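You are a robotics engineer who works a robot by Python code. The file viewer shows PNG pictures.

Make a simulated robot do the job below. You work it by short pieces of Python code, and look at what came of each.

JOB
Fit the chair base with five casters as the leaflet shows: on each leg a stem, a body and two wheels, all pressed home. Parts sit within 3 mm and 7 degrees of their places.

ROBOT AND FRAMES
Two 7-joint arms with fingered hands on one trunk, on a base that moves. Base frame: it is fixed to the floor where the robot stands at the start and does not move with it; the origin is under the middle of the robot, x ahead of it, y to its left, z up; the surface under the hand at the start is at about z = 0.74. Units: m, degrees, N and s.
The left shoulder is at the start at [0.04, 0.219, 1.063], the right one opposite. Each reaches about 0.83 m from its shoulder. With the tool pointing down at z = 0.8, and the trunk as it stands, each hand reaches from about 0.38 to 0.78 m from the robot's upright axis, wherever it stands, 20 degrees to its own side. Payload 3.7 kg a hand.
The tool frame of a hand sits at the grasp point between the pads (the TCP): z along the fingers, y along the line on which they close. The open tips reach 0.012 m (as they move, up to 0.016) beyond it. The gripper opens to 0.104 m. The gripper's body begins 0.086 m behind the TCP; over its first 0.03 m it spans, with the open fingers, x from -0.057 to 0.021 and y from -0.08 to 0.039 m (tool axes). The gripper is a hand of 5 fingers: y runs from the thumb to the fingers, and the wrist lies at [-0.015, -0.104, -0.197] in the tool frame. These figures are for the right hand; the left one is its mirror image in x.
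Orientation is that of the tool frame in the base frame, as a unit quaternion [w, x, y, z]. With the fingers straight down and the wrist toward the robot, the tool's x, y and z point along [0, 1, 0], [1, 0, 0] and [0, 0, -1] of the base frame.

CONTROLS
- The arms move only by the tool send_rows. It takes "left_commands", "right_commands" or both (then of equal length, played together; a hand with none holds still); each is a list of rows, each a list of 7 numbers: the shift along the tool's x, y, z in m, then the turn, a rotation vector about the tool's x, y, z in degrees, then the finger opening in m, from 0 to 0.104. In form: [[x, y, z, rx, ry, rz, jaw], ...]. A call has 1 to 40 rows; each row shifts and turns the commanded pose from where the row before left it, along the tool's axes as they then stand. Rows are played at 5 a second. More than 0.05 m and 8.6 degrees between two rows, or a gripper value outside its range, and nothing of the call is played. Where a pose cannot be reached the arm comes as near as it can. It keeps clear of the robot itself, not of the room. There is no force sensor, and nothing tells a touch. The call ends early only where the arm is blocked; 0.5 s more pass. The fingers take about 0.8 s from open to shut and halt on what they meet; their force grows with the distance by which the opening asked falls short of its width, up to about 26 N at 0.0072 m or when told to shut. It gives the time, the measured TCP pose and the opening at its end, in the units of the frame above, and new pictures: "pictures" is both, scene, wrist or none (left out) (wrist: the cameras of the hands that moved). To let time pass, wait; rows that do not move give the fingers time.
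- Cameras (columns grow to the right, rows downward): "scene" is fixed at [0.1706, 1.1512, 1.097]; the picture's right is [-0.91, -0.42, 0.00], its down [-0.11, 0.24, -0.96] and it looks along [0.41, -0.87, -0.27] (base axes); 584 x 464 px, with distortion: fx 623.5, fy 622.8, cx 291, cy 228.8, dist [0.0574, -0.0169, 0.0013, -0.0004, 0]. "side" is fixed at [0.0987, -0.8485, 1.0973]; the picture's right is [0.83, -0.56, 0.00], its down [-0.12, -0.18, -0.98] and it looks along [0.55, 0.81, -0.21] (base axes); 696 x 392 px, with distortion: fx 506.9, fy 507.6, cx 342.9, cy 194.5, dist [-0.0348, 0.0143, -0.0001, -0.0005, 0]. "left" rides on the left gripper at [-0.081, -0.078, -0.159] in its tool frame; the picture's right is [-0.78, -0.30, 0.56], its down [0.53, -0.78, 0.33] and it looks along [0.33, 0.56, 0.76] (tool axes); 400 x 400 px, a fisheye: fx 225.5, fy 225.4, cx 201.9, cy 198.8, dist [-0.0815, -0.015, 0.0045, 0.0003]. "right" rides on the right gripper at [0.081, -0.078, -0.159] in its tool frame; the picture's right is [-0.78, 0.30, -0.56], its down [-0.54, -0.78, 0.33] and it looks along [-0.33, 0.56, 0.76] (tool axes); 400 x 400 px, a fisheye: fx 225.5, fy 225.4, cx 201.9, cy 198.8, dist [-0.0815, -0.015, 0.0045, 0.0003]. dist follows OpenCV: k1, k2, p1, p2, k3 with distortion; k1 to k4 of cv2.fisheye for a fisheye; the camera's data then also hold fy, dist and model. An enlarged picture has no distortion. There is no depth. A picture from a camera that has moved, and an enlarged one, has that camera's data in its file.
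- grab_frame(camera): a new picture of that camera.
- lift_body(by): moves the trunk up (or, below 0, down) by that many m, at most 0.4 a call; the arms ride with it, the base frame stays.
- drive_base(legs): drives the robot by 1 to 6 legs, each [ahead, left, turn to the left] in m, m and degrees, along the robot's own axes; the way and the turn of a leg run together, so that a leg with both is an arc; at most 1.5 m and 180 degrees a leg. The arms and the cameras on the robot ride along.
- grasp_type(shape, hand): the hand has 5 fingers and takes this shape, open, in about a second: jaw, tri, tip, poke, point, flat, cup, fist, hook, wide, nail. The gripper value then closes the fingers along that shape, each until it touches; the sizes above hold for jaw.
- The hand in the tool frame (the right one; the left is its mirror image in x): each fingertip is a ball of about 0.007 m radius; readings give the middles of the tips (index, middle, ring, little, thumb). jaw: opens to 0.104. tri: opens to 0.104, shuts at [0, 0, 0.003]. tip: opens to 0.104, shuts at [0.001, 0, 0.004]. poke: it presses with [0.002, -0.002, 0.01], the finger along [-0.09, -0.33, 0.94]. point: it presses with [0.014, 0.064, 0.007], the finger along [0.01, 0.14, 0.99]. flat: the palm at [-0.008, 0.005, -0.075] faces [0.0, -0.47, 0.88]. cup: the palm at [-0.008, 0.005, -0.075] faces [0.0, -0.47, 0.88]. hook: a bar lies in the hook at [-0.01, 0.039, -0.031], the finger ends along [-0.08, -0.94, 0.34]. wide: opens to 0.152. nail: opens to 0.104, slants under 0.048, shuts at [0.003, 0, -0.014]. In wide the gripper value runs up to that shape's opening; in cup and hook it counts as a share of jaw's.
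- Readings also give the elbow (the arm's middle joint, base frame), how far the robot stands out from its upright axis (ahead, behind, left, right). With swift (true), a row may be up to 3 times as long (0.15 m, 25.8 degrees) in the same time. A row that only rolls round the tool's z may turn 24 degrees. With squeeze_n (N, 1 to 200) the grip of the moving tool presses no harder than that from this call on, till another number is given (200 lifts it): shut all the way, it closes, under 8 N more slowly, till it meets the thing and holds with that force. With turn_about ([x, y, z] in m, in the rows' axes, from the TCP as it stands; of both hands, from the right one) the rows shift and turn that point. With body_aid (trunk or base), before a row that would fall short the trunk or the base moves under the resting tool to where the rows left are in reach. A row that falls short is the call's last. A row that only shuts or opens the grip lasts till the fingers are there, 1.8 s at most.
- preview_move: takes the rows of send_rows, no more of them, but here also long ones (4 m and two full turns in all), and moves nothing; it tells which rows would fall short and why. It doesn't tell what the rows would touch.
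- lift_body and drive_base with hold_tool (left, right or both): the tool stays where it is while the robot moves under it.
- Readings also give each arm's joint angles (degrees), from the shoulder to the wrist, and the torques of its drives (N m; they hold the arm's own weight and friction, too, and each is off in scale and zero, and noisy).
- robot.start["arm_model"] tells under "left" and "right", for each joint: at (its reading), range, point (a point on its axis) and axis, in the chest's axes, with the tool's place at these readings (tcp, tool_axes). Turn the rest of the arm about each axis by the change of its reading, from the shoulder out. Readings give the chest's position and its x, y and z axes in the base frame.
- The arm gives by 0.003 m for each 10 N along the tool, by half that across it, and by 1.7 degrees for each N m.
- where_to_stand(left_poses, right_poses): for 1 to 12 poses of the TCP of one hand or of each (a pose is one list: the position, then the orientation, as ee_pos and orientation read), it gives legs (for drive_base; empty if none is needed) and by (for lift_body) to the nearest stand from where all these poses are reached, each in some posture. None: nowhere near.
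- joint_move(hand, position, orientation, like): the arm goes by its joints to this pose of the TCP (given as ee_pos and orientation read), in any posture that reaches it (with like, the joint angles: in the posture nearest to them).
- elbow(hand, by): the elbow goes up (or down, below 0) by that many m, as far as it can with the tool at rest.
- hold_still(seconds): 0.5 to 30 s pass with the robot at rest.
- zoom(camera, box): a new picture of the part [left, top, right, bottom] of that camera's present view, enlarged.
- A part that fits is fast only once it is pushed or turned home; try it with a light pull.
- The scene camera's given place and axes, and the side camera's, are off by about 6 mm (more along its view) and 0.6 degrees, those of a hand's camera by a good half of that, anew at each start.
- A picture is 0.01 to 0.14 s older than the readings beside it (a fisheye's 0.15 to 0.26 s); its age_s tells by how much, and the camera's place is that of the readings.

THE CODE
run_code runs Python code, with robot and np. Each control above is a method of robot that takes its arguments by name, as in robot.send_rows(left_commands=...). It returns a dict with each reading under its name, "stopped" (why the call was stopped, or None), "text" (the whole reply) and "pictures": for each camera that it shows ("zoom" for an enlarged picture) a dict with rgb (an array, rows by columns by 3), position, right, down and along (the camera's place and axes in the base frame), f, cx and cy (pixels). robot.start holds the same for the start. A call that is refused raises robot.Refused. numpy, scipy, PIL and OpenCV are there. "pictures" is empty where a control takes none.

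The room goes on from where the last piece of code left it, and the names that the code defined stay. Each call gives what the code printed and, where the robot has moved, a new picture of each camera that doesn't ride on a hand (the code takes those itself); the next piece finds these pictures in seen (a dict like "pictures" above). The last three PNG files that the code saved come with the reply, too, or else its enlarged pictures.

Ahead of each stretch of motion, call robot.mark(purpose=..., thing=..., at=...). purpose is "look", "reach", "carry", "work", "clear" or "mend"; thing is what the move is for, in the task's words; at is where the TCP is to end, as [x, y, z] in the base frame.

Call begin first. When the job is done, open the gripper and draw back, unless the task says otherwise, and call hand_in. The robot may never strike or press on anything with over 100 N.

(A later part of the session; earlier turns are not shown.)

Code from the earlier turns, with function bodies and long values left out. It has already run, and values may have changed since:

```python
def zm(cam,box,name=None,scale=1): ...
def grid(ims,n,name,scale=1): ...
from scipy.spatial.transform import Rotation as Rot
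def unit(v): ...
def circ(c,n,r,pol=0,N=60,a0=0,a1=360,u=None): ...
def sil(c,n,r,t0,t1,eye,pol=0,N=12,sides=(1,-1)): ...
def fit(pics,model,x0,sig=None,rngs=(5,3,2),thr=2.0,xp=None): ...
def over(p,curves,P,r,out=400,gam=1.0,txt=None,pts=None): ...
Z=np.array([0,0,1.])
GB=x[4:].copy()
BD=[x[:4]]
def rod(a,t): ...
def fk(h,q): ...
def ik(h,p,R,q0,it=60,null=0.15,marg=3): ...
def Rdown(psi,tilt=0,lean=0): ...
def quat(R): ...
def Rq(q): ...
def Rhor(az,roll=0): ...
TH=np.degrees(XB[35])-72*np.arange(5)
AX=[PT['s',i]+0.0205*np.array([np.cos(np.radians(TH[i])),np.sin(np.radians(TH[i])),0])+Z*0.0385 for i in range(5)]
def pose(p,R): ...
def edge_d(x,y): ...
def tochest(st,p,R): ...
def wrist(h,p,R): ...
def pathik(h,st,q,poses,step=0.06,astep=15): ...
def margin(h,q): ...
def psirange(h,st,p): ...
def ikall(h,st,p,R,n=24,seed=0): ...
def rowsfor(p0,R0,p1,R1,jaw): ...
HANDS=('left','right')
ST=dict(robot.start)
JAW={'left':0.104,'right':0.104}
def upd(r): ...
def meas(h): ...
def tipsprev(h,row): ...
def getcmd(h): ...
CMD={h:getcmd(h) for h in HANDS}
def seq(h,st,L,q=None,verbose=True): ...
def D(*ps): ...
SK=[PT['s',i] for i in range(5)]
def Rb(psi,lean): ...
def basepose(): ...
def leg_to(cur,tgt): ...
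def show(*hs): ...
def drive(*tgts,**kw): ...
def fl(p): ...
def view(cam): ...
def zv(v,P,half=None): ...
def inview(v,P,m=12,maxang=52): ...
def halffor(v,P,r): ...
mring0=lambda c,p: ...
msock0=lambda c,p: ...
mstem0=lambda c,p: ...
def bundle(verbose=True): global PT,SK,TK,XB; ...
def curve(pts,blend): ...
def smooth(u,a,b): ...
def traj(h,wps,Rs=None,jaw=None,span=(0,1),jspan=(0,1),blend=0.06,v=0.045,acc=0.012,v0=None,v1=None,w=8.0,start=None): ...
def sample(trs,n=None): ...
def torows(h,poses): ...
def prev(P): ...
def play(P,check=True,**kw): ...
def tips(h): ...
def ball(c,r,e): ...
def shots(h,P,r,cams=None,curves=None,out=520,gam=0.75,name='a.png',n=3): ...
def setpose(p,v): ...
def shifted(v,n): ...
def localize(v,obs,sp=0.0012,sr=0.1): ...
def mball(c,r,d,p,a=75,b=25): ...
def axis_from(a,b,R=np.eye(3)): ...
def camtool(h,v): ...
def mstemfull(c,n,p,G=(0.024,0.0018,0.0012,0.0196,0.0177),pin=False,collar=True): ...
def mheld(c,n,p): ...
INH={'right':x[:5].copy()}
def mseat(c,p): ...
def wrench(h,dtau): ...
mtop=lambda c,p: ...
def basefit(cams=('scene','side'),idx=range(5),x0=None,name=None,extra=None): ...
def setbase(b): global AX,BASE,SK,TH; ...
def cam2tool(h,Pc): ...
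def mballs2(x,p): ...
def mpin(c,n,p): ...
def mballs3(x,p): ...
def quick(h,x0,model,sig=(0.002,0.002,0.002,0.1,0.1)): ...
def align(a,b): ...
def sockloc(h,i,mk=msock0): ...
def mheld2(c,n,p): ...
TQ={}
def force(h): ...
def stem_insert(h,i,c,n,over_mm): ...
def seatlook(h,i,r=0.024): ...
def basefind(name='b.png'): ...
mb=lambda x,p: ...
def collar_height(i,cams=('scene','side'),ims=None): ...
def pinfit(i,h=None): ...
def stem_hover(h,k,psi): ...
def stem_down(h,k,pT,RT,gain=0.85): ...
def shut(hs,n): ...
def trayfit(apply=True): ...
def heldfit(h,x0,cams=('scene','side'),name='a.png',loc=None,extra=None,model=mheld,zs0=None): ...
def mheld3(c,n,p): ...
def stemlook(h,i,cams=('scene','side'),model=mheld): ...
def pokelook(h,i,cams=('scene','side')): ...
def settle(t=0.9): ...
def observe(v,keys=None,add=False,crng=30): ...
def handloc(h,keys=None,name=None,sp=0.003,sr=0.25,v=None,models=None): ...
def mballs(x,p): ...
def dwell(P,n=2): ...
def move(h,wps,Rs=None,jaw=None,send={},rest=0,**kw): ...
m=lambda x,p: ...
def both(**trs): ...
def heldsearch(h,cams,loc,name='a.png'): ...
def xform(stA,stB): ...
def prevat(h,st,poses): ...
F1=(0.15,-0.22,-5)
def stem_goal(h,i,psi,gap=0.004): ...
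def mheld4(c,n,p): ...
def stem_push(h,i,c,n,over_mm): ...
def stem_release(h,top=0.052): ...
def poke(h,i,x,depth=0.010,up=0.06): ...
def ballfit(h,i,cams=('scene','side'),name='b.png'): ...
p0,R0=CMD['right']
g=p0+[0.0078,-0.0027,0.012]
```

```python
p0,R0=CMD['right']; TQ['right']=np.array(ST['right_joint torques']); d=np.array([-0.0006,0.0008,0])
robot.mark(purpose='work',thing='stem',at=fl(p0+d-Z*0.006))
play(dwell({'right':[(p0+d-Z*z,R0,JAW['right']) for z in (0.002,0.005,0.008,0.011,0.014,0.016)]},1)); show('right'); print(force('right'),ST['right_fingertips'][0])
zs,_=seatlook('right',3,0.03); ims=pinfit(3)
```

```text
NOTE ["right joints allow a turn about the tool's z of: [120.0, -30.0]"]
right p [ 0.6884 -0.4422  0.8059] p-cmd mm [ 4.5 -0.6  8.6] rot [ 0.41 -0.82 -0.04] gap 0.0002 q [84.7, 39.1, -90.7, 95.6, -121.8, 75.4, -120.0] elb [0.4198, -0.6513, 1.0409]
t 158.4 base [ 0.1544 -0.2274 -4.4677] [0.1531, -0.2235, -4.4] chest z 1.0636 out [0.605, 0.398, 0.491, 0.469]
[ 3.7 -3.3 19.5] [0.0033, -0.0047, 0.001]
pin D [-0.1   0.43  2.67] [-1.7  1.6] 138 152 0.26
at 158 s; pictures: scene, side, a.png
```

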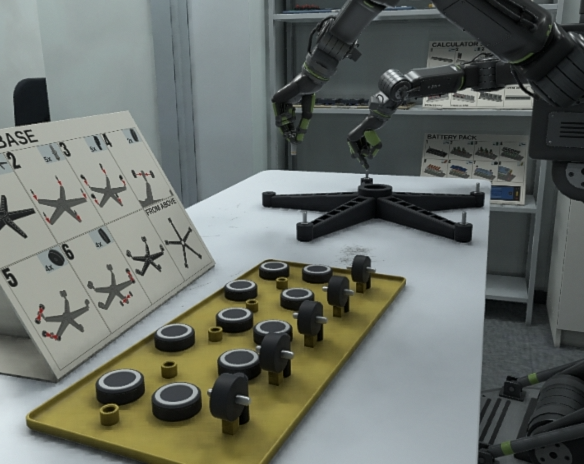

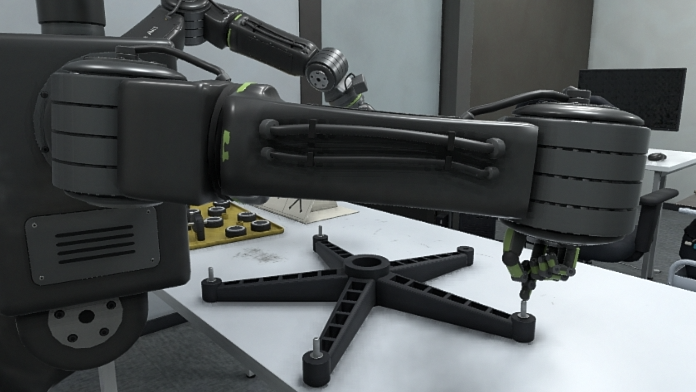

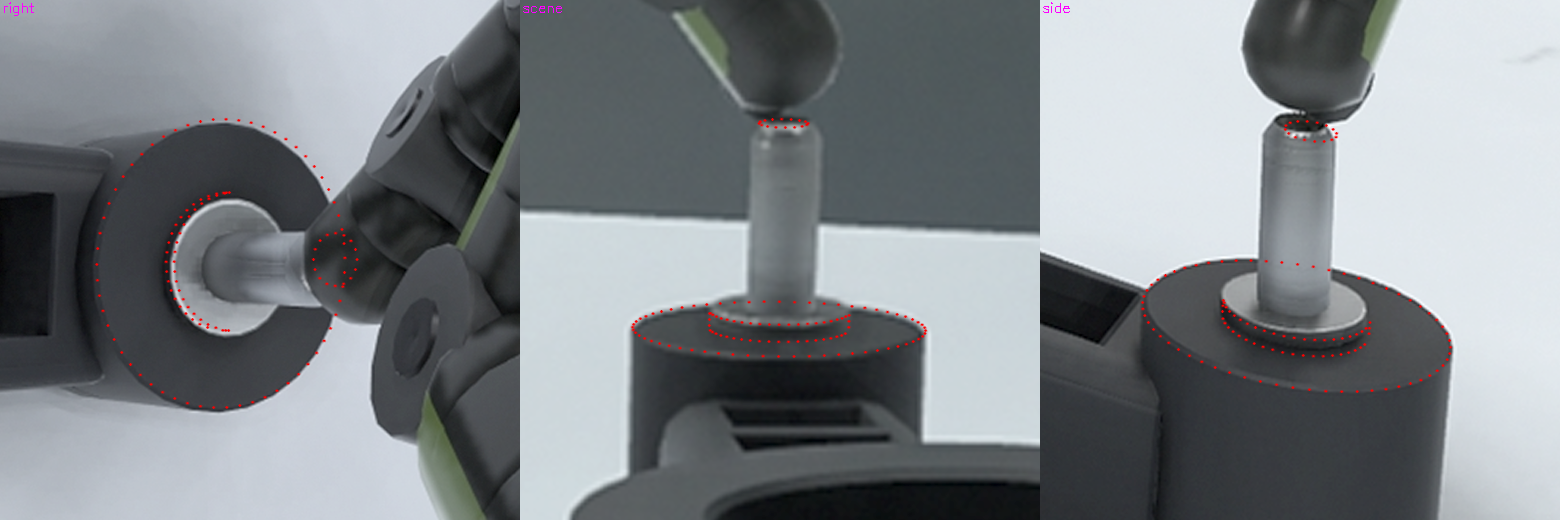

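```python
p0,R0=CMD['right']; g=np.array([0.64,-0.45,0.90]); robot.mark(purpose='clear',thing='stem',at=fl(g))
move('right',[p0+Z*0.06,g],Rdown(-5),span=(0.3,1),blend=0.03,rest=1); setbase(basefit())
def pinrel(i,h=None,cams=('scene','side')):
    """stem relative to its own socket top, each picture shifted on that socket"""
    zs=shots(h,SK[i]+Z*0.012,0.03,cams=cams,name=None)[0]
    for z in zs:
        a,_=fit([z],lambda x,p: mtop(SK[i]+x[0]*p['right']+x[1]*p['down'],p),[0,0],[0.002,0.002],rngs=(5,3,2),thr=1.5); z['position']=z['position']-a[0]*z['right']-a[1]*z['down']
    if h: zs=[sockloc(h,i,mtop)[0]]+zs
    def m(x,p):
        c=SK[i]+x[:3]; n=unit([x[3],x[4],1]); e=p['position']
        return [circ(c,n,0.0079,-1,40,-130,130,e-c),sil(c,n,0.004,0.008,0.019,e,0,10),circ(c+n*0.022,n,0.0026,0,16)]
    x,info=fit(zs,m,[0,0,0.0025,0,0],[0.001]*3+[0.03]*2,rngs=(6,3,2)); print('pin','ABCDE'[i],(x[:3]*1000).round(2),np.degrees(x[3:]).round(1),info['n'],info['tot'],round(info['med'],2))
    PIN[i]=x; return [over(z,None,SK[i]+Z*0.006,0.016,400,0.6,txt='ABCDE'[i]) for z in zs]
PIN={}
grid(pinrel(3,'right')+pinrel(4)+pinrel(0)+pinrel(1),5,'a.png')
T1=(0.03,0.38,5)
gb=lambda k: BD[k][:3]+[0,-0.011,0.009]
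ga=lambda i: AX[i]+Z*0.009-0.011*np.array([np.cos(np.radians(TH[i])),np.sin(np.radians(TH[i])),0])
mid=np.array([0.55,0.1,0.9])
print('E',prevat('right',T1,[(gb(0)+Z*0.1,Rb(-90,0)),(gb(0),Rb(-180,-20)),(mid,Rb(-110,-20)),(ga(4)+Z*0.05,Rb(TH[4]-90.5-180+360,-20)),(ga(4)-Z*0.015,Rb(TH[4]-90.5-180+360,-20))]))
print('A',prevat('right',T1,[(gb(1)+Z*0.1,Rb(-90,0)),(gb(1),Rb(-180,-20)),(mid,Rb(-150,-20)),(ga(0)+Z*0.05,Rb(TH[0]-90.5-180,-20)),(ga(0)-Z*0.015,Rb(TH[0]-90.5-180,-20))]))
print('B',prevat('right',T1,[(gb(2),Rb(0,20)),(mid,Rb(-5,20)),(ga(1)+Z*0.05,Rb(TH[1]-90.5,20)),(ga(1)-Z*0.015,Rb(TH[1]-90.5,20)),(gb(3)+Z*0.08,Rb(0,20)),(gb(3),Rb(0,20))]))
for st in [F1,(0.19,-0.24,-5),(0.2,-0.26,0)]: print('D',st,prevat('right',st,[(ga(3)+Z*0.08,Rb(-80,20)),(ga(3)+Z*0.05,Rb(TH[3]-90.5,20)),(ga(3)-Z*0.015,Rb(TH[3]-90.5,20))]))
```

```text
NOTE ["right joints allow a turn about the tool's z of: [310.0, -40.0]"]
base moved mm/deg [-0.  0.] -0.003 n 689 760 0.38
socket in hand cam [ 0.3 -0.   0.2] 67 76 0.16
pin D [0.07 0.28 2.49] [-0.7  0.9] 212 228 0.33
pin E [0.47 0.37 2.48] [ 0.2 -0.2] 143 152 0.31
pin A [0.1  0.58 2.37] [0.1 0.5] 151 152 0.26
pin B [0.07 0.03 2.36] [-0.1  0.3] 152 152 0.27
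E ['every row is in reach']
A ['right hand would fall short: row 3, 4 (row 3: joint 3, 6 at its end (1 is at the shoulder); short by 0.012 m and 1.0 degrees; another posture of the arm reaches the last pose; with body_aid the robot looks for a place from which the rows are in reach)']
B ['every row is in reach']
D (0.15, -0.22, -5) ['every row is in reach']
D (0.19, -0.24, -5) ['every row is in reach']
D (0.2, -0.26, 0) ['every row is in reach']
at 160 s; pictures: scene, side, a.png
```

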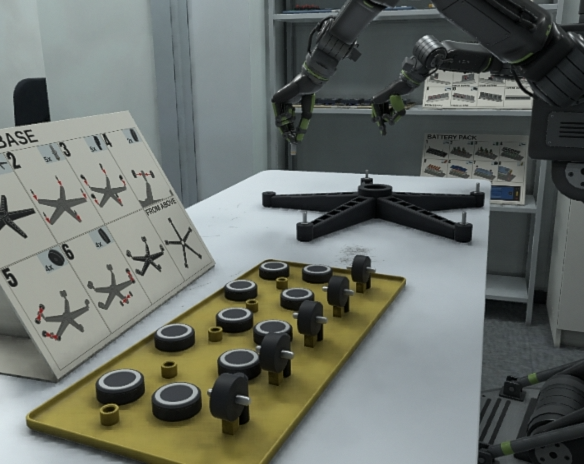

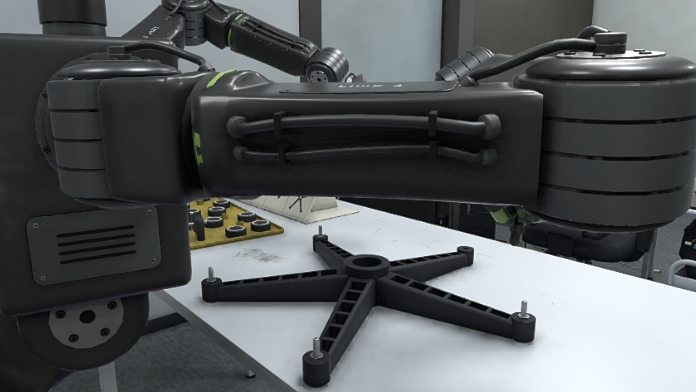

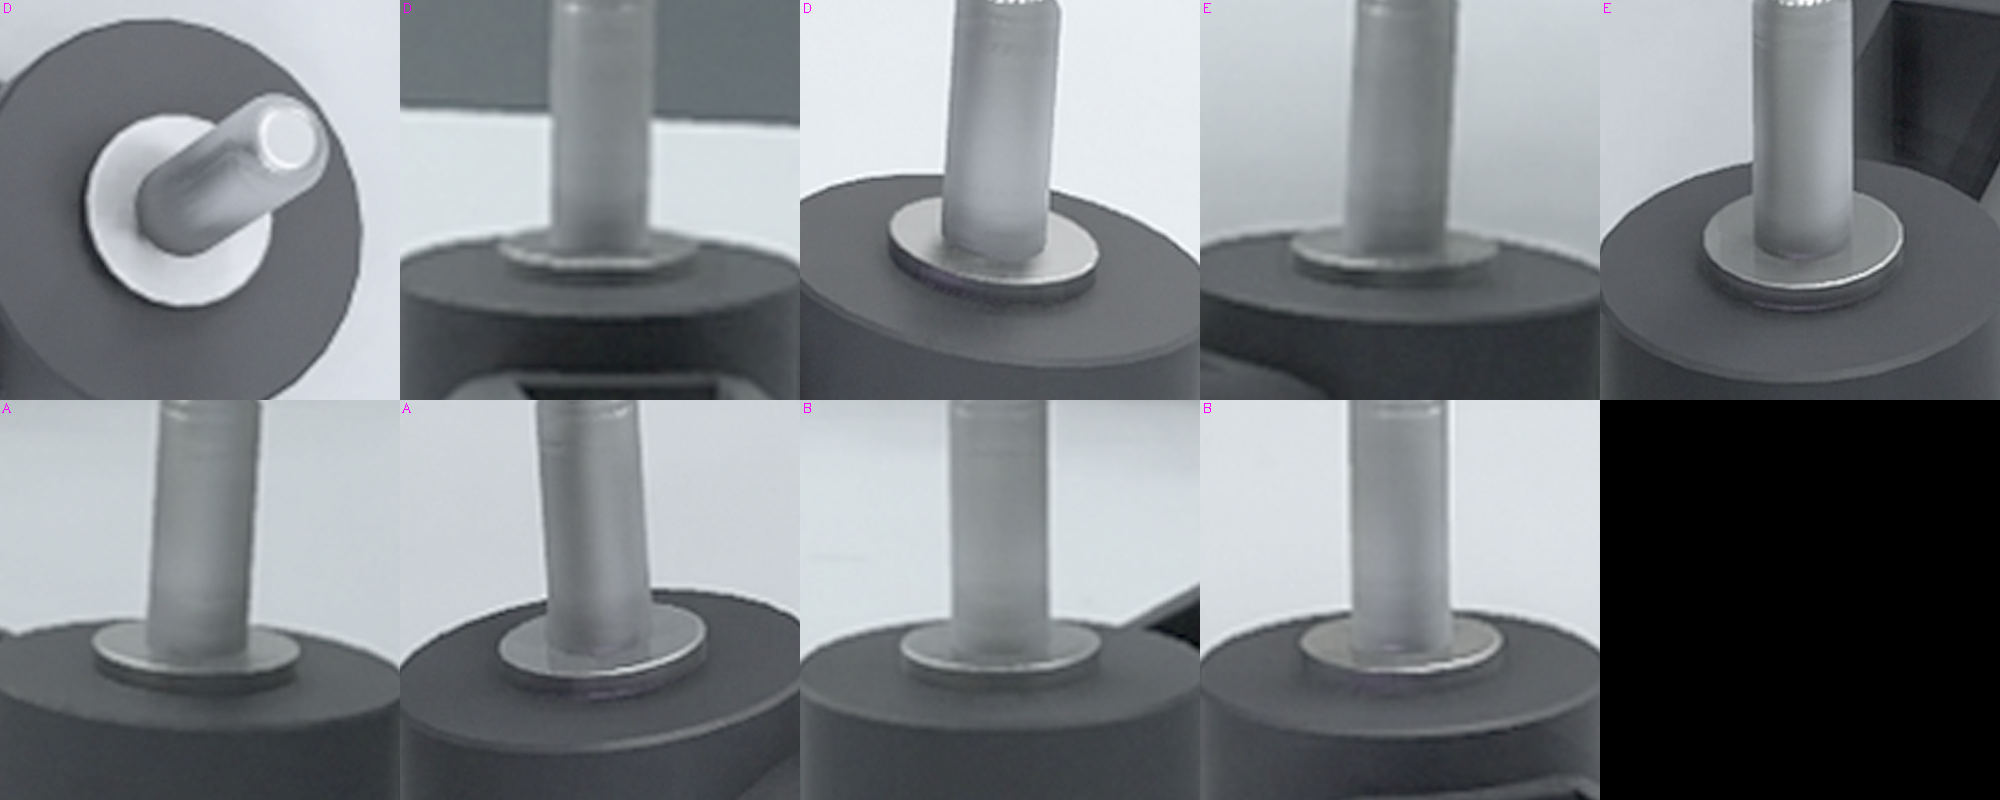

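```python
g=SK[2]+[-0.015,0.0,0.135]; Rg=Rdown(-10)
robot.mark(purpose='carry',thing='stem',at=fl(SK[2]+Z*0.036))
try:
    r=upd(robot.joint_move(hand='left',position=fl(g),orientation=quat(Rg),like=[94,22,-89,64,68,-66,45])); print([l for l in r['text'].split('\n') if l.split(':')[0] not in robot.start])
    CMD['left']=getcmd('left'); show(); print(ST['left_fingertips'])
except robot.Refused as e: print('refused',e)
```

```text
refused it found no way there; nothing moved
at 160 s; pictures: scene, side
```

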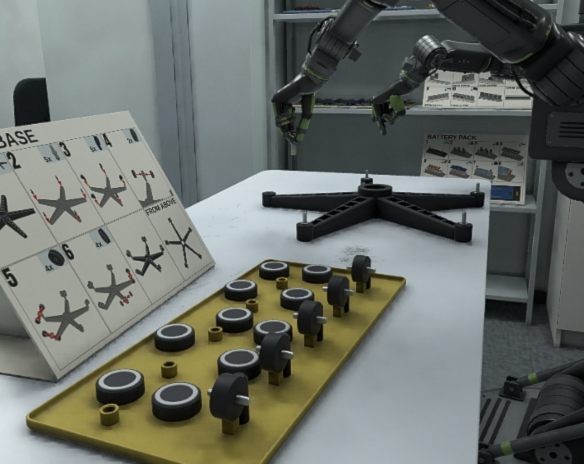

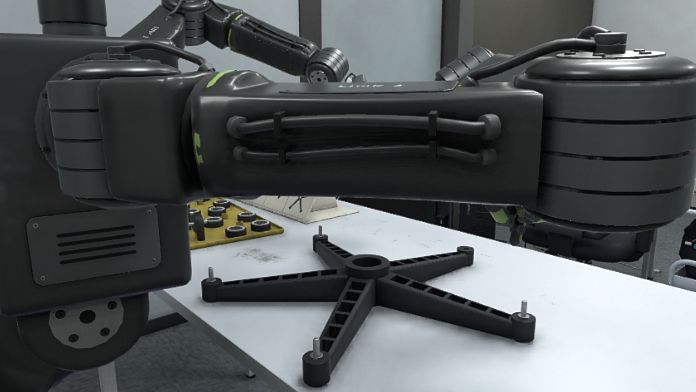

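```python
st=(*basepose(),ST['chest position'][2]-1.0615); q0=np.array(ST['left_joint angles'])
def follow(h,st,q,p,R,n=25):
    p0,R0,_,_=fk(h,q); p1,R1,_,_=tochest(st,p,R); rv=Rot.from_matrix(R1@R0.T).as_rotvec()
    for k in range(1,n+1): q,e,P=ik(h,p0+(p1-p0)*k/n,Rot.from_rotvec(rv*k/n).as_matrix()@R0,q,it=8,null=0,marg=1)
    return q,e
def swing(h,qa,qb):
    L=[fk(h,qa+(qb-qa)*s) for s in np.linspace(0,1,21)]; P=np.array([l[0] for l in L]); d=P[-1]-P[0]
    t=np.clip((P-P[0])@d/max(d@d,1e-9),0,1); dev=np.linalg.norm(P-P[0]-t[:,None]*d,axis=1).max()
    return round(dev,3),round(min(P[0,2],P[-1,2])-P[:,2].min(),3),round(float(np.degrees(np.arccos(min(-l[1][2,2] for l in L)))))
_,_,RR_,o_=tochest(st,np.zeros(3),np.eye(3))
qC,e,_=ik('left',*tochest(st,g,Rg)[:2],[94,22,-89,64,68,-66,45],null=0)
for pc in [(0.48,0.3,-0.13),(0.44,0.34,-0.13),(0.40,0.36,-0.13),(0.40,0.42,-0.13),(0.36,0.36,-0.13),(0.36,0.42,-0.13),(0.33,0.42,-0.13)]:
    p=RR_@np.array(pc)+o_; qa,e=follow('left',st,q0,p,Rdown(-10))
    qb,e2,_=ik('left',*tochest(st,p,Rdown(-10))[:2],[90,75,-90,115,65,-70,60],null=0)
    print(pc,p.round(2),qa.round(0),round(e,4),'to C',swing('left',qa,qC),'| in place',qb.round(0),swing('left',qa,qb))
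```

```text
(0.48, 0.3, -0.13) [0.66 0.03 0.93] [-33. 119.  32. 115.  84. -47.  46.] 0.0 to C (np.float64(0.192), np.float64(0.124), 32) | in place [ 97.  72. -85. 115.  73. -70.  41.] (np.float64(0.137), np.float64(0.028), 11)
(0.44, 0.34, -0.13) [0.62 0.08 0.93] [-22. 105.  27. 120.  83. -56.  38.] 0.0 to C (np.float64(0.137), np.float64(0.109), 32) | in place [ 98.  82. -85. 120.  77. -69.  35.] (np.float64(0.056), np.float64(0.013), 5)
(0.4, 0.36, -0.13) [0.58 0.1  0.93] [-11.  88.  26. 126.  79. -72.  31.] 0.0 to C (np.float64(0.096), np.float64(0.083), 31) | in place [ 98.  91. -84. 126.  80. -69.  31.] (np.float64(0.007), np.float64(0.0), 1)
(0.4, 0.42, -0.13) [0.59 0.16 0.93] [-12.  78.  34. 118.  79. -79.  16.] 0.0 to C (np.float64(0.095), np.float64(0.085), 31) | in place [ 97.  96. -84. 118.  85. -67.  18.] (np.float64(0.043), np.float64(0.0), 5)
(0.36, 0.36, -0.13) [0.54 0.1  0.93] [ -9.  74.  34. 132.  76. -87.  28.] 0.0 to C (np.float64(0.073), np.float64(0.06), 31) | in place [ 99.  98. -83. 132.  82. -70.  31.] (np.float64(0.045), np.float64(0.0), 6)
(0.36, 0.42, -0.13) [0.55 0.16 0.93] [-12.  68.  43. 124.  77. -91.  14.] 0.0 to C (np.float64(0.077), np.float64(0.064), 32) | in place [ 98. 103. -83. 124.  87. -68.  17.] (np.float64(0.079), np.float64(0.0), 10)
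(0.33, 0.42, -0.13) [0.52 0.17 0.93] [-13.  62.  50. 128.  77. -97.  12.] 0.0 to C (np.float64(0.078), np.float64(0.049), 33) | in place [ 98. 109. -82. 128.  89. -68.  15.] (np.float64(0.1), np.float64(0.0), 14)
at 160 s; pictures: none, as the robot has not moved
```

```python
for pc in [(0.40,0.36,-0.13),(0.37,0.36,-0.13)]:
    p=RR_@np.array(pc)+o_; qa,e=follow('left',st,q0,p,Rdown(-10)); qb,e=follow('left',st,qa,SK[2]+Z*0.04,Rdown(-10)); print(qa.round(0),qb.round(0),e,(RR_@fk('left',qb)[2][3]+o_).round(2))
    print(prevat('left',basepose(),[(p,Rdown(-10)),(SK[2]+Z*0.1,Rdown(-10)),(SK[2],Rdown(-10))]))
```

```text
[-11.  88.  26. 126.  79. -72.  31.] [-65. 146.  48.  91.  71. -32.  67.] 0.11125685841315179 [0.48 0.13 1.17]
['every row is in reach']
[ -9.  77.  32. 131.  77. -83.  29.] [-65. 146.  48.  91.  71. -32.  67.] 0.11125685921011441 [0.48 0.13 1.17]
['left hand would fall short: row 2, 3 (row 2: joint 1, 2 at its end (1 is at the shoulder); short by 0.1 m and 0.0 degrees; another posture of the arm reaches the last pose; with body_aid the robot looks for a place from which the rows are in reach)']
at 160 s; pictures: scene, side
```

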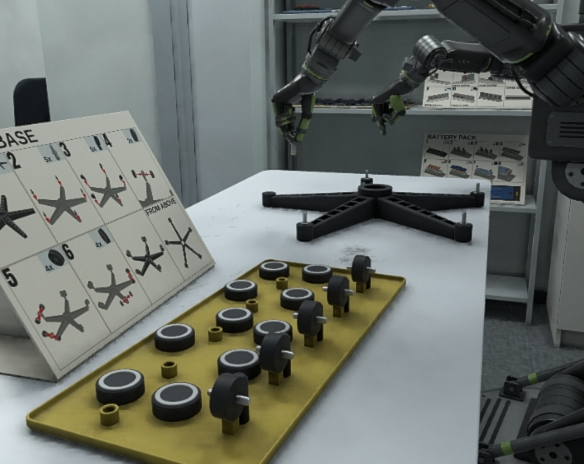

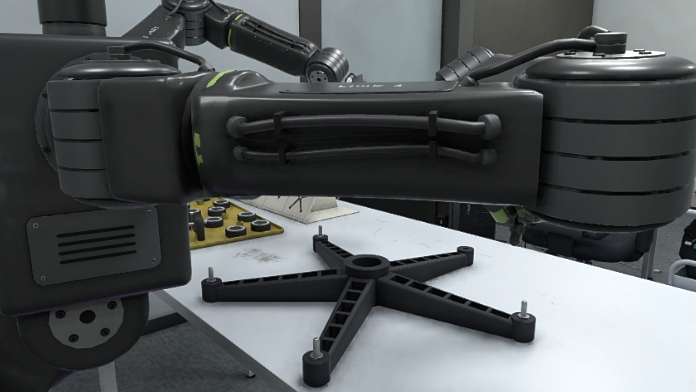

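```python
p=RR_@np.array((0.41,0.355,-0.13))+o_
robot.mark(purpose='carry',thing='stem',at=fl(SK[2]+Z*0.036))
move('left',[p],Rdown(-10)); show('left'); qa=np.array(ST['left_joint angles'])
best=None
for s in (0.5,0.4,0.3,0.2,0.1,0.0):
    pe=p+(g-p)*s; qb,e2,_=ik('left',*tochest(st,pe,Rdown(-10))[:2],[90,75-40*s,-88,115,65,-70,50],null=0); sw=swing('left',qa,qb); print(s,qb.round(0),sw)
    if best is None and sw[1]<0.04 and sw[2]<=14: best=(pe,qb)
r=upd(robot.joint_move(hand='left',position=fl(best[0]),orientation=quat(Rdown(-10)),like=[float(v) for v in best[1].round(1)])); print([l for l in r['text'].split('\n') if l.split(':')[0] not in robot.start])
CMD['left']=getcmd('left'); show('left'); print(ST['left_fingertips'])
```

```text
NOTE ["left joints allow a turn about the tool's z of: [190.0, -150.0]"]
left p [0.593  0.0941 0.933 ] p-cmd mm [ 0.9 -1.  -0.7] rot [ 0.15 -0.18  0.18] gap 0.0 q [-11.5, 94.6, 23.2, 124.6, 80.2, -65.5, 34.4] elb [0.2578, 0.3024, 1.0913]
t 162.3 base [ 0.1541 -0.2274 -4.4734] [0.153, -0.2235, -4.4] chest z 1.0625 out [0.545, 0.398, 0.604, 0.518]
0.5 [ 94.  55. -85. 105.  68. -71.  48.] (np.float64(0.043), np.float64(0.034), 15)
0.4 [ 95.  61. -85. 110.  69. -71.  47.] (np.float64(0.035), np.float64(0.027), 13)
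0.3 [ 95.  68. -84. 115.  71. -71.  44.] (np.float64(0.027), np.float64(0.021), 10)
0.2 [ 95.  75. -84. 119.  73. -71.  41.] (np.float64(0.019), np.float64(0.015), 7)
0.1 [ 96.  82. -83. 122.  76. -70.  37.] (np.float64(0.013), np.float64(0.008), 4)
0.0 [ 96.  89. -83. 124.  79. -69.  32.] (np.float64(0.011), np.float64(0.002), 1)
Traceback (most recent call last):
  File "code94", line 9, in <module>
    r=upd(robot.joint_move(hand='left',position=fl(best[0]),orientation=quat(Rdown(-10)),like=[float(v) for v in best[1].round(1)])); print([l for l in r['text'].split('\n') if l.split(':')[0] not in robot.start])
          ~~~~~~~~~~~~~~~~^^^^^^^^^^^^^^^^^^^^^^^^^^^^^^^^^^^^^^^^^^^^^^^^^^^^^^^^^^^^^^^^^^^^^^^^^^^^^^^^^^^^^^^^^^^^^^^^^^^^^^^^^
Refused: it found no way there; nothing moved
at 162 s; pictures: scene, side
```

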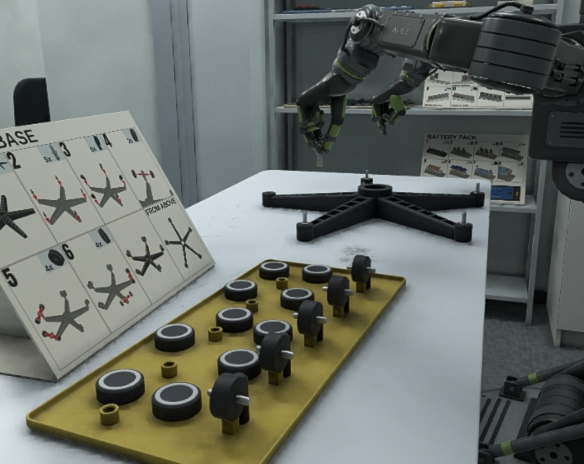

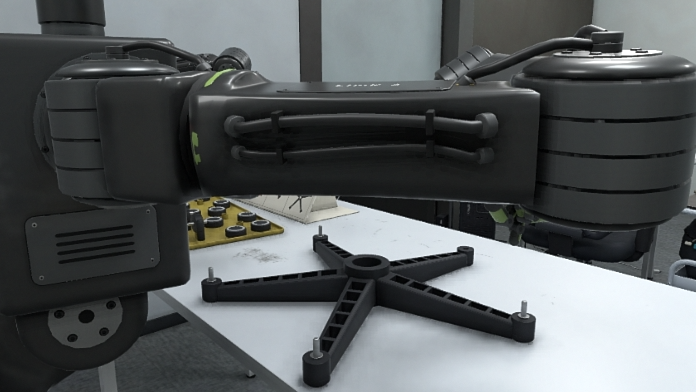

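```python
done=False
for s in (0.25,0.1,0.0):
    pe=p+(g-p)*s; qb,e2,_=ik('left',*tochest(st,pe,Rdown(-10))[:2],[90,75-40*s,-88,115,65,-70,50],null=0)
    try:
        r=upd(robot.joint_move(hand='left',position=fl(pe),orientation=quat(Rdown(-10)),like=[float(v) for v in qb.round(1)])); done=True; print(s,'ok',[l for l in r['text'].split('\n') if l.split(':')[0] not in robot.start]); break
    except robot.Refused as e: print(s,e)
if done: CMD['left']=getcmd('left'); show('left'); print(ST['left_fingertips'])
```

```text
0.25 it found no way there; nothing moved
0.1 it found no way there; nothing moved
0.0 ok []
left p [0.5926 0.0943 0.9333] p-cmd mm [ 1.  -0.6 -0.3] rot [-0.39  0.12  0.03] gap 0.0 q [41.4, 86.5, -25.8, 124.5, 77.6, -72.4, 32.5] elb [0.2662, 0.3022, 1.0566]
t 166.4 base [ 0.155  -0.2264 -4.4677] [0.153, -0.2235, -4.4] chest z 1.0649 out [0.545, 0.397, 0.604, 0.518]
[[-0.0088, 0.0065, 0.0035], [0.0096, 0.0033, 0.0029], [0.025, -0.0049, -0.0612], [0.0371, -0.0067, -0.0673], [-0.001, -0.0013, 0.0018]]
at 166 s; pictures: scene, side
```

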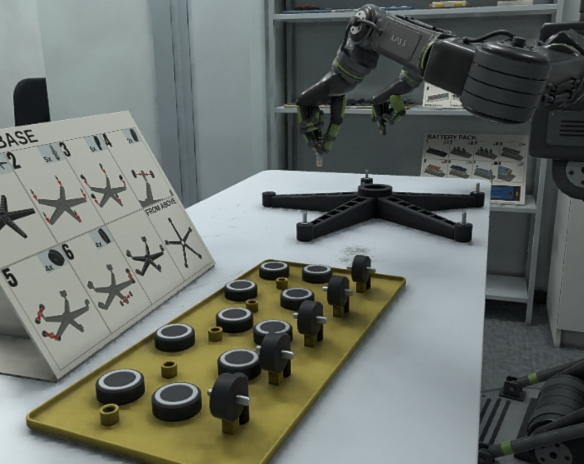

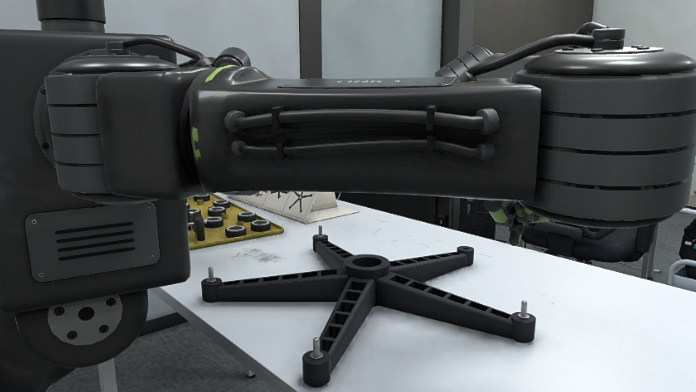

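```python
xl=heldsearch('left',('scene',),handloc('left',keys=[('s',i) for i in range(5)]+[('w',0),('w',1)]),name='b.png'); INH['left']=xl
g,Rg=stem_goal('left',2,-10,0.006)
P=dwell(sample({'left':traj('left',[g+Z*0.06,g],Rg,span=(0,0.8),blend=0.05,acc=0.01)})); print(prev({'left':P['left']+[(g-Z*0.045,Rg,0.0)]}))
```

```text
loc left [-1.1  1.1  0.3] [-0.09 -0.16 -0.  ] rms 0.04 4
in hand [ 0.0002  0.0085  0.0088 -0.0387 -0.026 ] 76 84 0.14 top [ -0.6502   7.9326 -13.1866]
['every row is in reach']
at 166 s; pictures: scene, side, b.png
```

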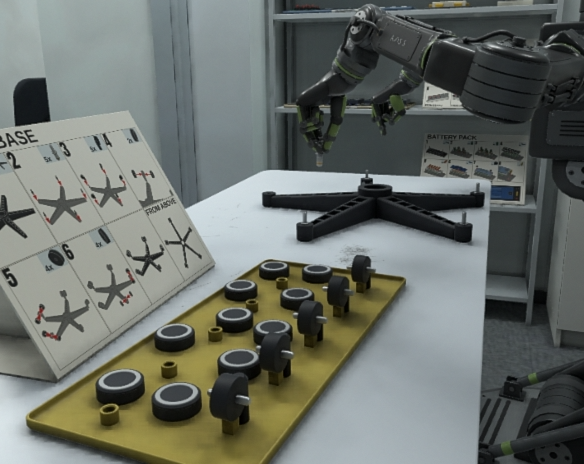

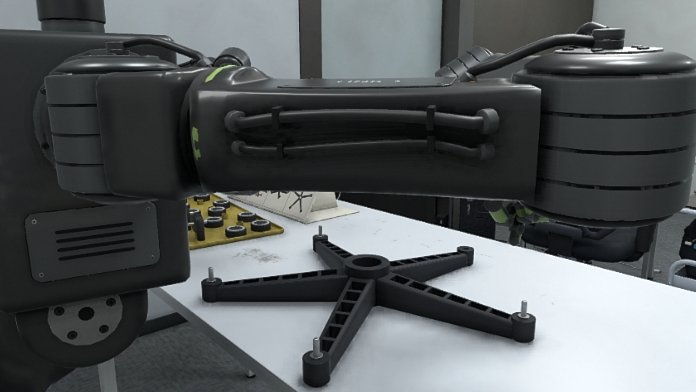

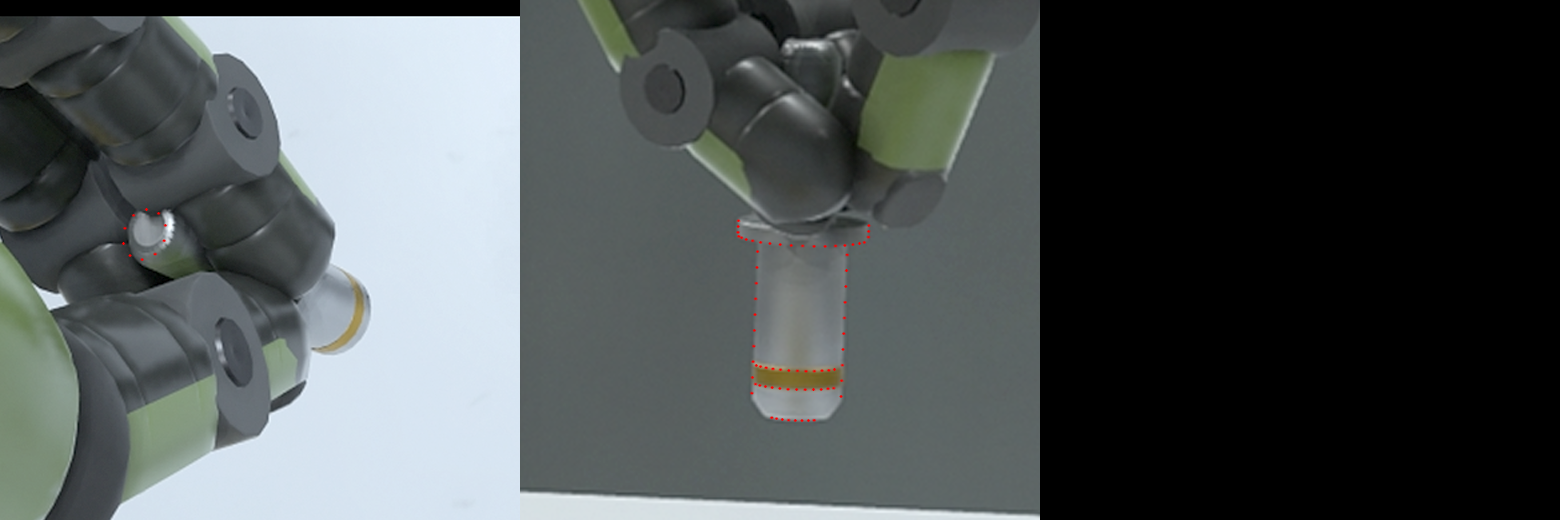

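```python
robot.mark(purpose='carry',thing='stem',at=fl(g))
play(P); show('left'); print(ST['left_fingertips'])
def mheld5(c,n,p):
    cv=mheld(c,n,p)
    return cv[1:]+[circ(c+n*0.022,n,0.0024,0,10)] if p['cam'] in HANDS else cv
c,n=stemlook('left',2,model=mheld5)
```

```text
NOTE ["left joints allow a turn about the tool's z of: [50.0, -60.0]"]
left p [ 0.8369 -0.1768  0.8164] p-cmd mm [-0.5  0.5 -0.4] rot [ 0.14  0.09 -0.23] gap 0.0 q [68.2, 14.7, -53.4, 60.3, 40.1, -71.6, 30.0] elb [0.5074, 0.0327, 0.9616]
t 170.2 base [ 0.1557 -0.2289 -4.4677] [0.153, -0.2235, -4.4] chest z 1.0629 out [0.726, 0.397, 0.363, 0.52]
[[-0.0089, 0.0067, 0.0031], [0.0096, 0.0033, 0.0029], [0.025, -0.0049, -0.0612], [0.0358, -0.0069, -0.0668], [-0.0012, -0.0016, 0.0039]]
socket in hand cam [0.8 0.4 0.7] 72 106 0.35
[ 0.0004  0.0094  0.0089 -0.051  -0.0883] 177 196 0.16
tip-socket mm [1.64 0.12 7.64] axis [-0.0588 -0.0054  0.9983]
at 170 s; pictures: scene, side, a.png
```

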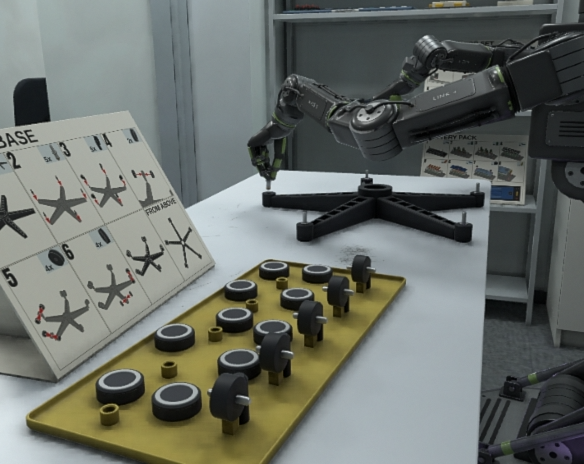

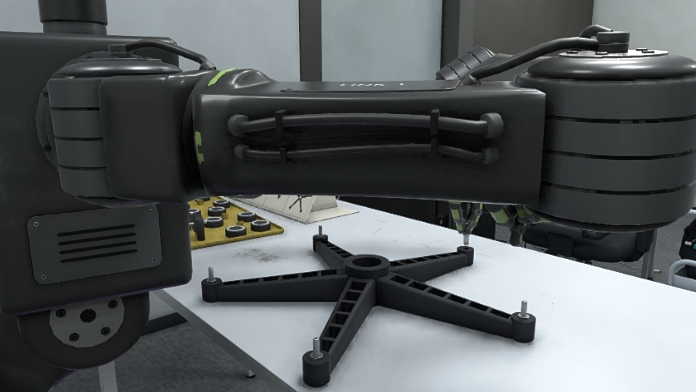

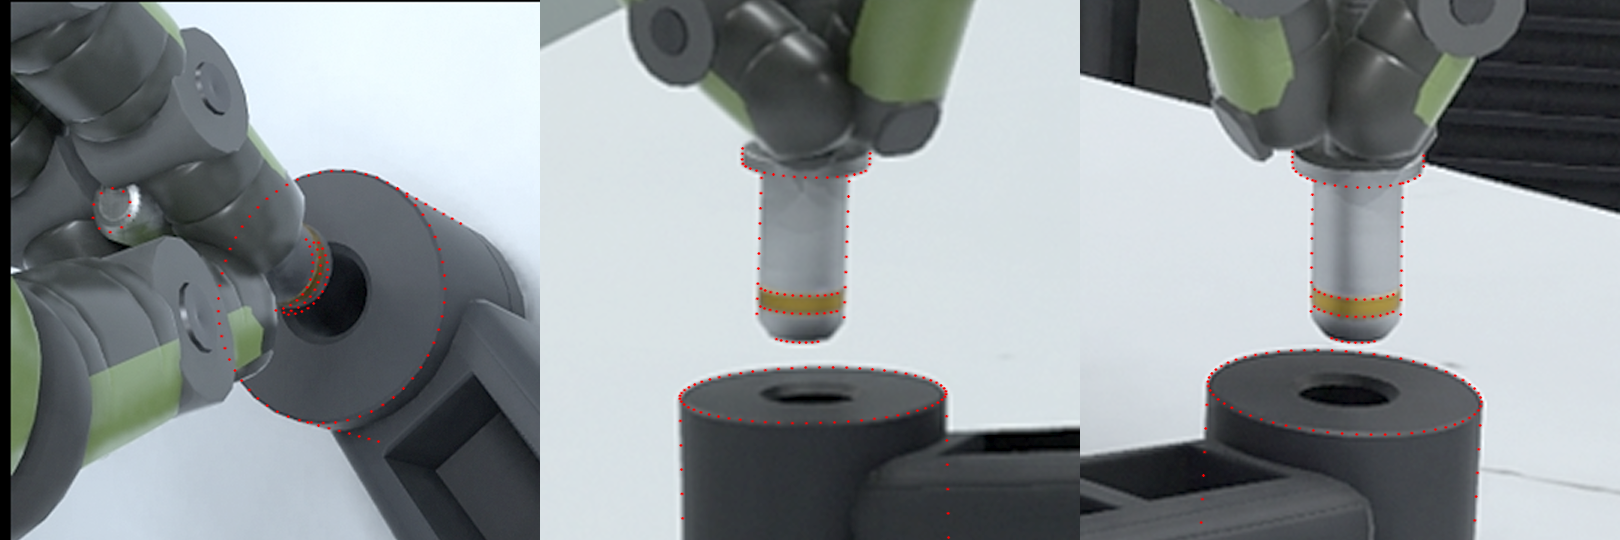

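```python
import inspect
print(c,n)
show()
```

```text
[ 0.8457 -0.1789  0.8094] [-0.0588 -0.0054  0.9983]
left p [ 0.8369 -0.1768  0.8164] p-cmd mm [-0.5  0.5 -0.4] rot [ 0.14  0.09 -0.23] gap 0.0 q [68.2, 14.7, -53.4, 60.3, 40.1, -71.6, 30.0] elb [0.5074, 0.0327, 0.9616]
right p [ 0.6403 -0.4503  0.8996] p-cmd mm [ 0.3 -0.3 -0.4] rot [0.01 0.16 0.06] gap 0.0002 q [91.1, 51.2, -84.7, 115.8, -120.5, 79.8, -113.3] elb [0.3724, -0.6965, 1.0752]
t 170.2 base [ 0.1557 -0.2289 -4.4677] [0.153, -0.2235, -4.4] chest z 1.0629 out [0.726, 0.397, 0.363, 0.52]
at 170 s; pictures: none, as the robot has not moved
```

```python
stem_push('left',2,c,n,16)
seatlook('left',2,0.028)
```

```text
NOTE ["left joints allow a turn about the tool's z of: [50.0, -60.0]"]
left p [ 0.8397 -0.1787  0.7847] p-cmd mm [ 3.1 -1.4 13.3] rot [-0.28 -1.01 -0.21] gap 0.0 q [65.2, 13.8, -53.6, 57.9, 38.0, -66.5, 29.8] elb [0.5007, 0.0233, 0.9423]
t 172.8 base [ 0.1537 -0.2294 -4.4677] [0.153, -0.2235, -4.4] chest z 1.0636 out [0.727, 0.398, 0.358, 0.52]
force [ 1.4  2.5 20.9] [[-0.0074, 0.0019, 0.0021], [0.0091, 0.0009, 0.0021], [0.0253, -0.0056, -0.0619], [0.036, -0.0069, -0.069], [0.0003, -0.0025, 0.0018]]
at 173 s; pictures: scene, side, a.png
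```

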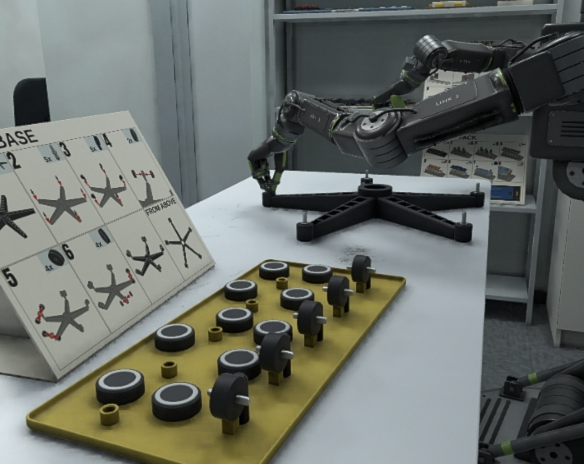

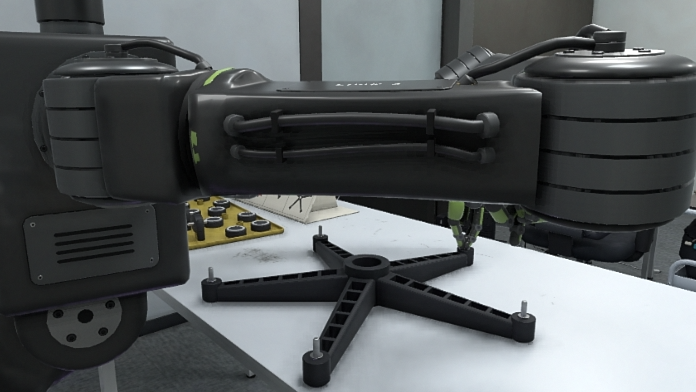

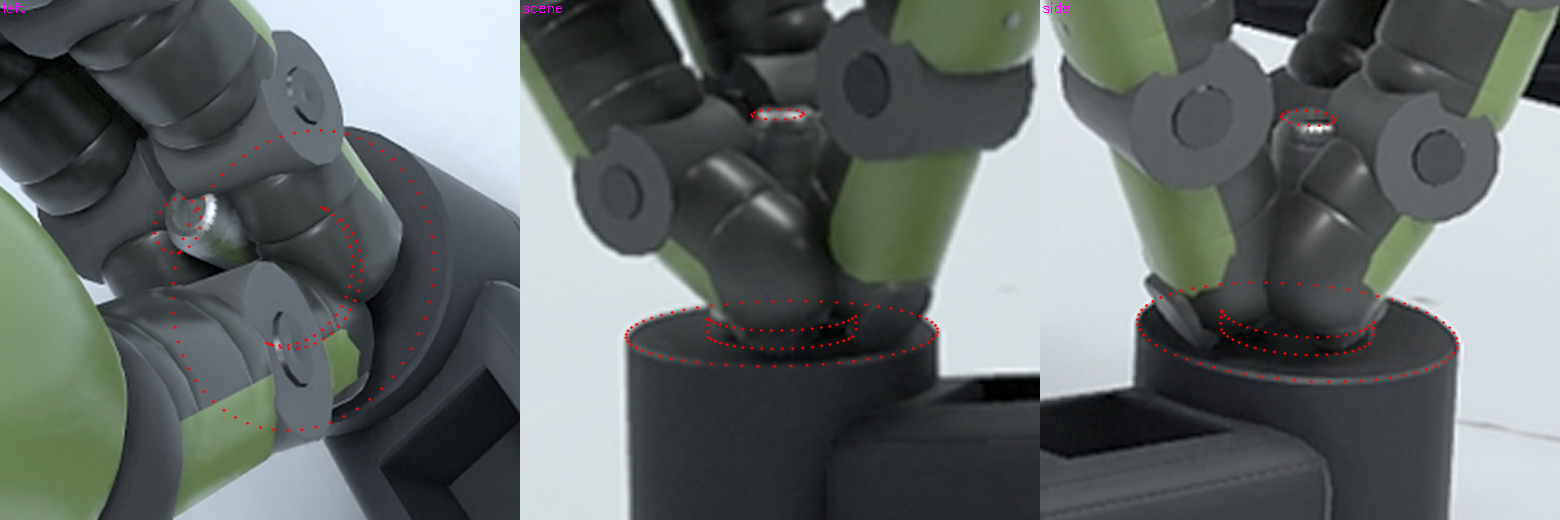

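```python
stem_release('left'); show('left')
b=basefit(); 
ims=pinrel(2,'left'); grid(ims,3,'a.png')
```

```text
NOTE ["left joints allow a turn about the tool's z of: [50.0, -60.0]"]
left p [ 0.838  -0.1761  0.8251] p-cmd mm [1.4 1.2 1.7] rot [ 0.21  0.01 -0.23] gap 0.0 q [68.3, 14.4, -52.2, 60.6, 39.6, -72.7, 29.6] elb [0.5069, 0.0317, 0.9614]
t 175.4 base [ 0.1564 -0.2294 -4.4677] [0.153, -0.2235, -4.4] chest z 1.0637 out [0.726, 0.397, 0.362, 0.52]
base moved mm/deg [-0. -0.] -0.001 n 683 760 0.39
socket in hand cam [ 0.6 -0.3  0.4] 62 76 0.33
pin C [ 0.26 -0.05  2.48] [-1.1 -1.4] 209 228 0.27
at 175 s; pictures: scene, side, a.png
```

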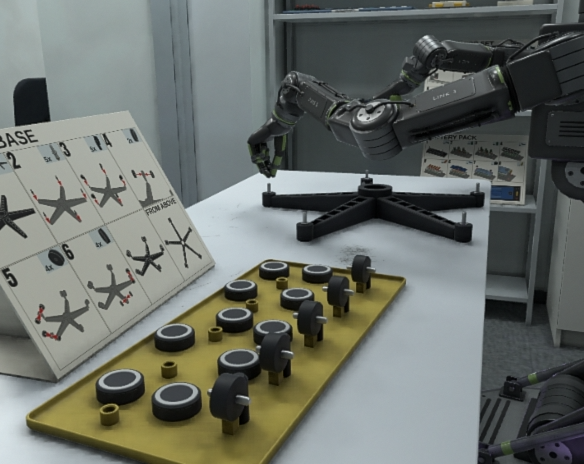

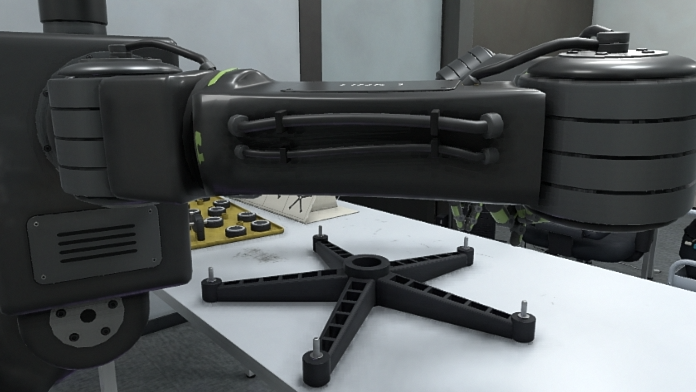

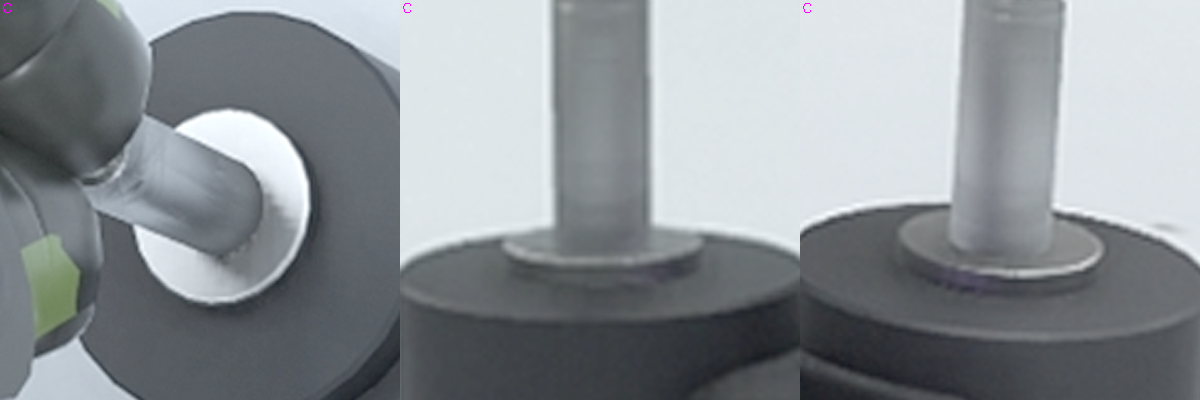

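```python
print(BD, GB, SK, TH)
z1=zm('scene',(0,120,150,260)); z2=zm('scene',(90,120,230,260)); z3=zm('scene',(0,230,130,360)); z4=zm('scene',(90,190,220,320))
import PIL.Image as Im
def rs(a,w): return np.array(Im.fromarray(a).resize((w,w),Im.LANCZOS))
Im.fromarray(np.vstack([np.hstack([rs(z1['rgb'],700),rs(z2['rgb'],700)]),np.hstack([rs(z3['rgb'],700),rs(z4['rgb'],700)])])).save('l.png')
v=view('scene'); ims=[]
for k in range(5):
    z=zv(v,BD[k][:3]-Z*0.008,max(48,0.05*v['f']/np.linalg.norm(BD[k][:3]-v['position']))); ims.append(over(z,None,BD[k][:3]-Z*0.008,0.042,500,0.6,txt=str(k)))
grid(ims,3,'a.png')
```

```text
[array([0.4527, 0.2895, 0.7848, 1.5805]), array([0.4518, 0.3893, 0.7848, 1.5809]), array([0.4509, 0.4892, 0.7847, 1.5818]), array([0.4499, 0.589 , 0.7847, 1.5819]), array([0.449 , 0.6889, 0.7847, 1.5815])] [0.0209 0.0091 0.0225 0.0206 0.0089 0.0365 0.004 ] [array([ 0.3621, -0.0589,  0.7778]), array([0.6474, 0.0567, 0.7778]), array([ 0.8455, -0.1788,  0.7778]), array([ 0.6827, -0.4401,  0.7778]), array([ 0.3839, -0.3659,  0.7778])] [ 148.0659   76.0659    4.0659  -67.9341 -139.9341]
at 175 s; pictures: l.png, a.png
```

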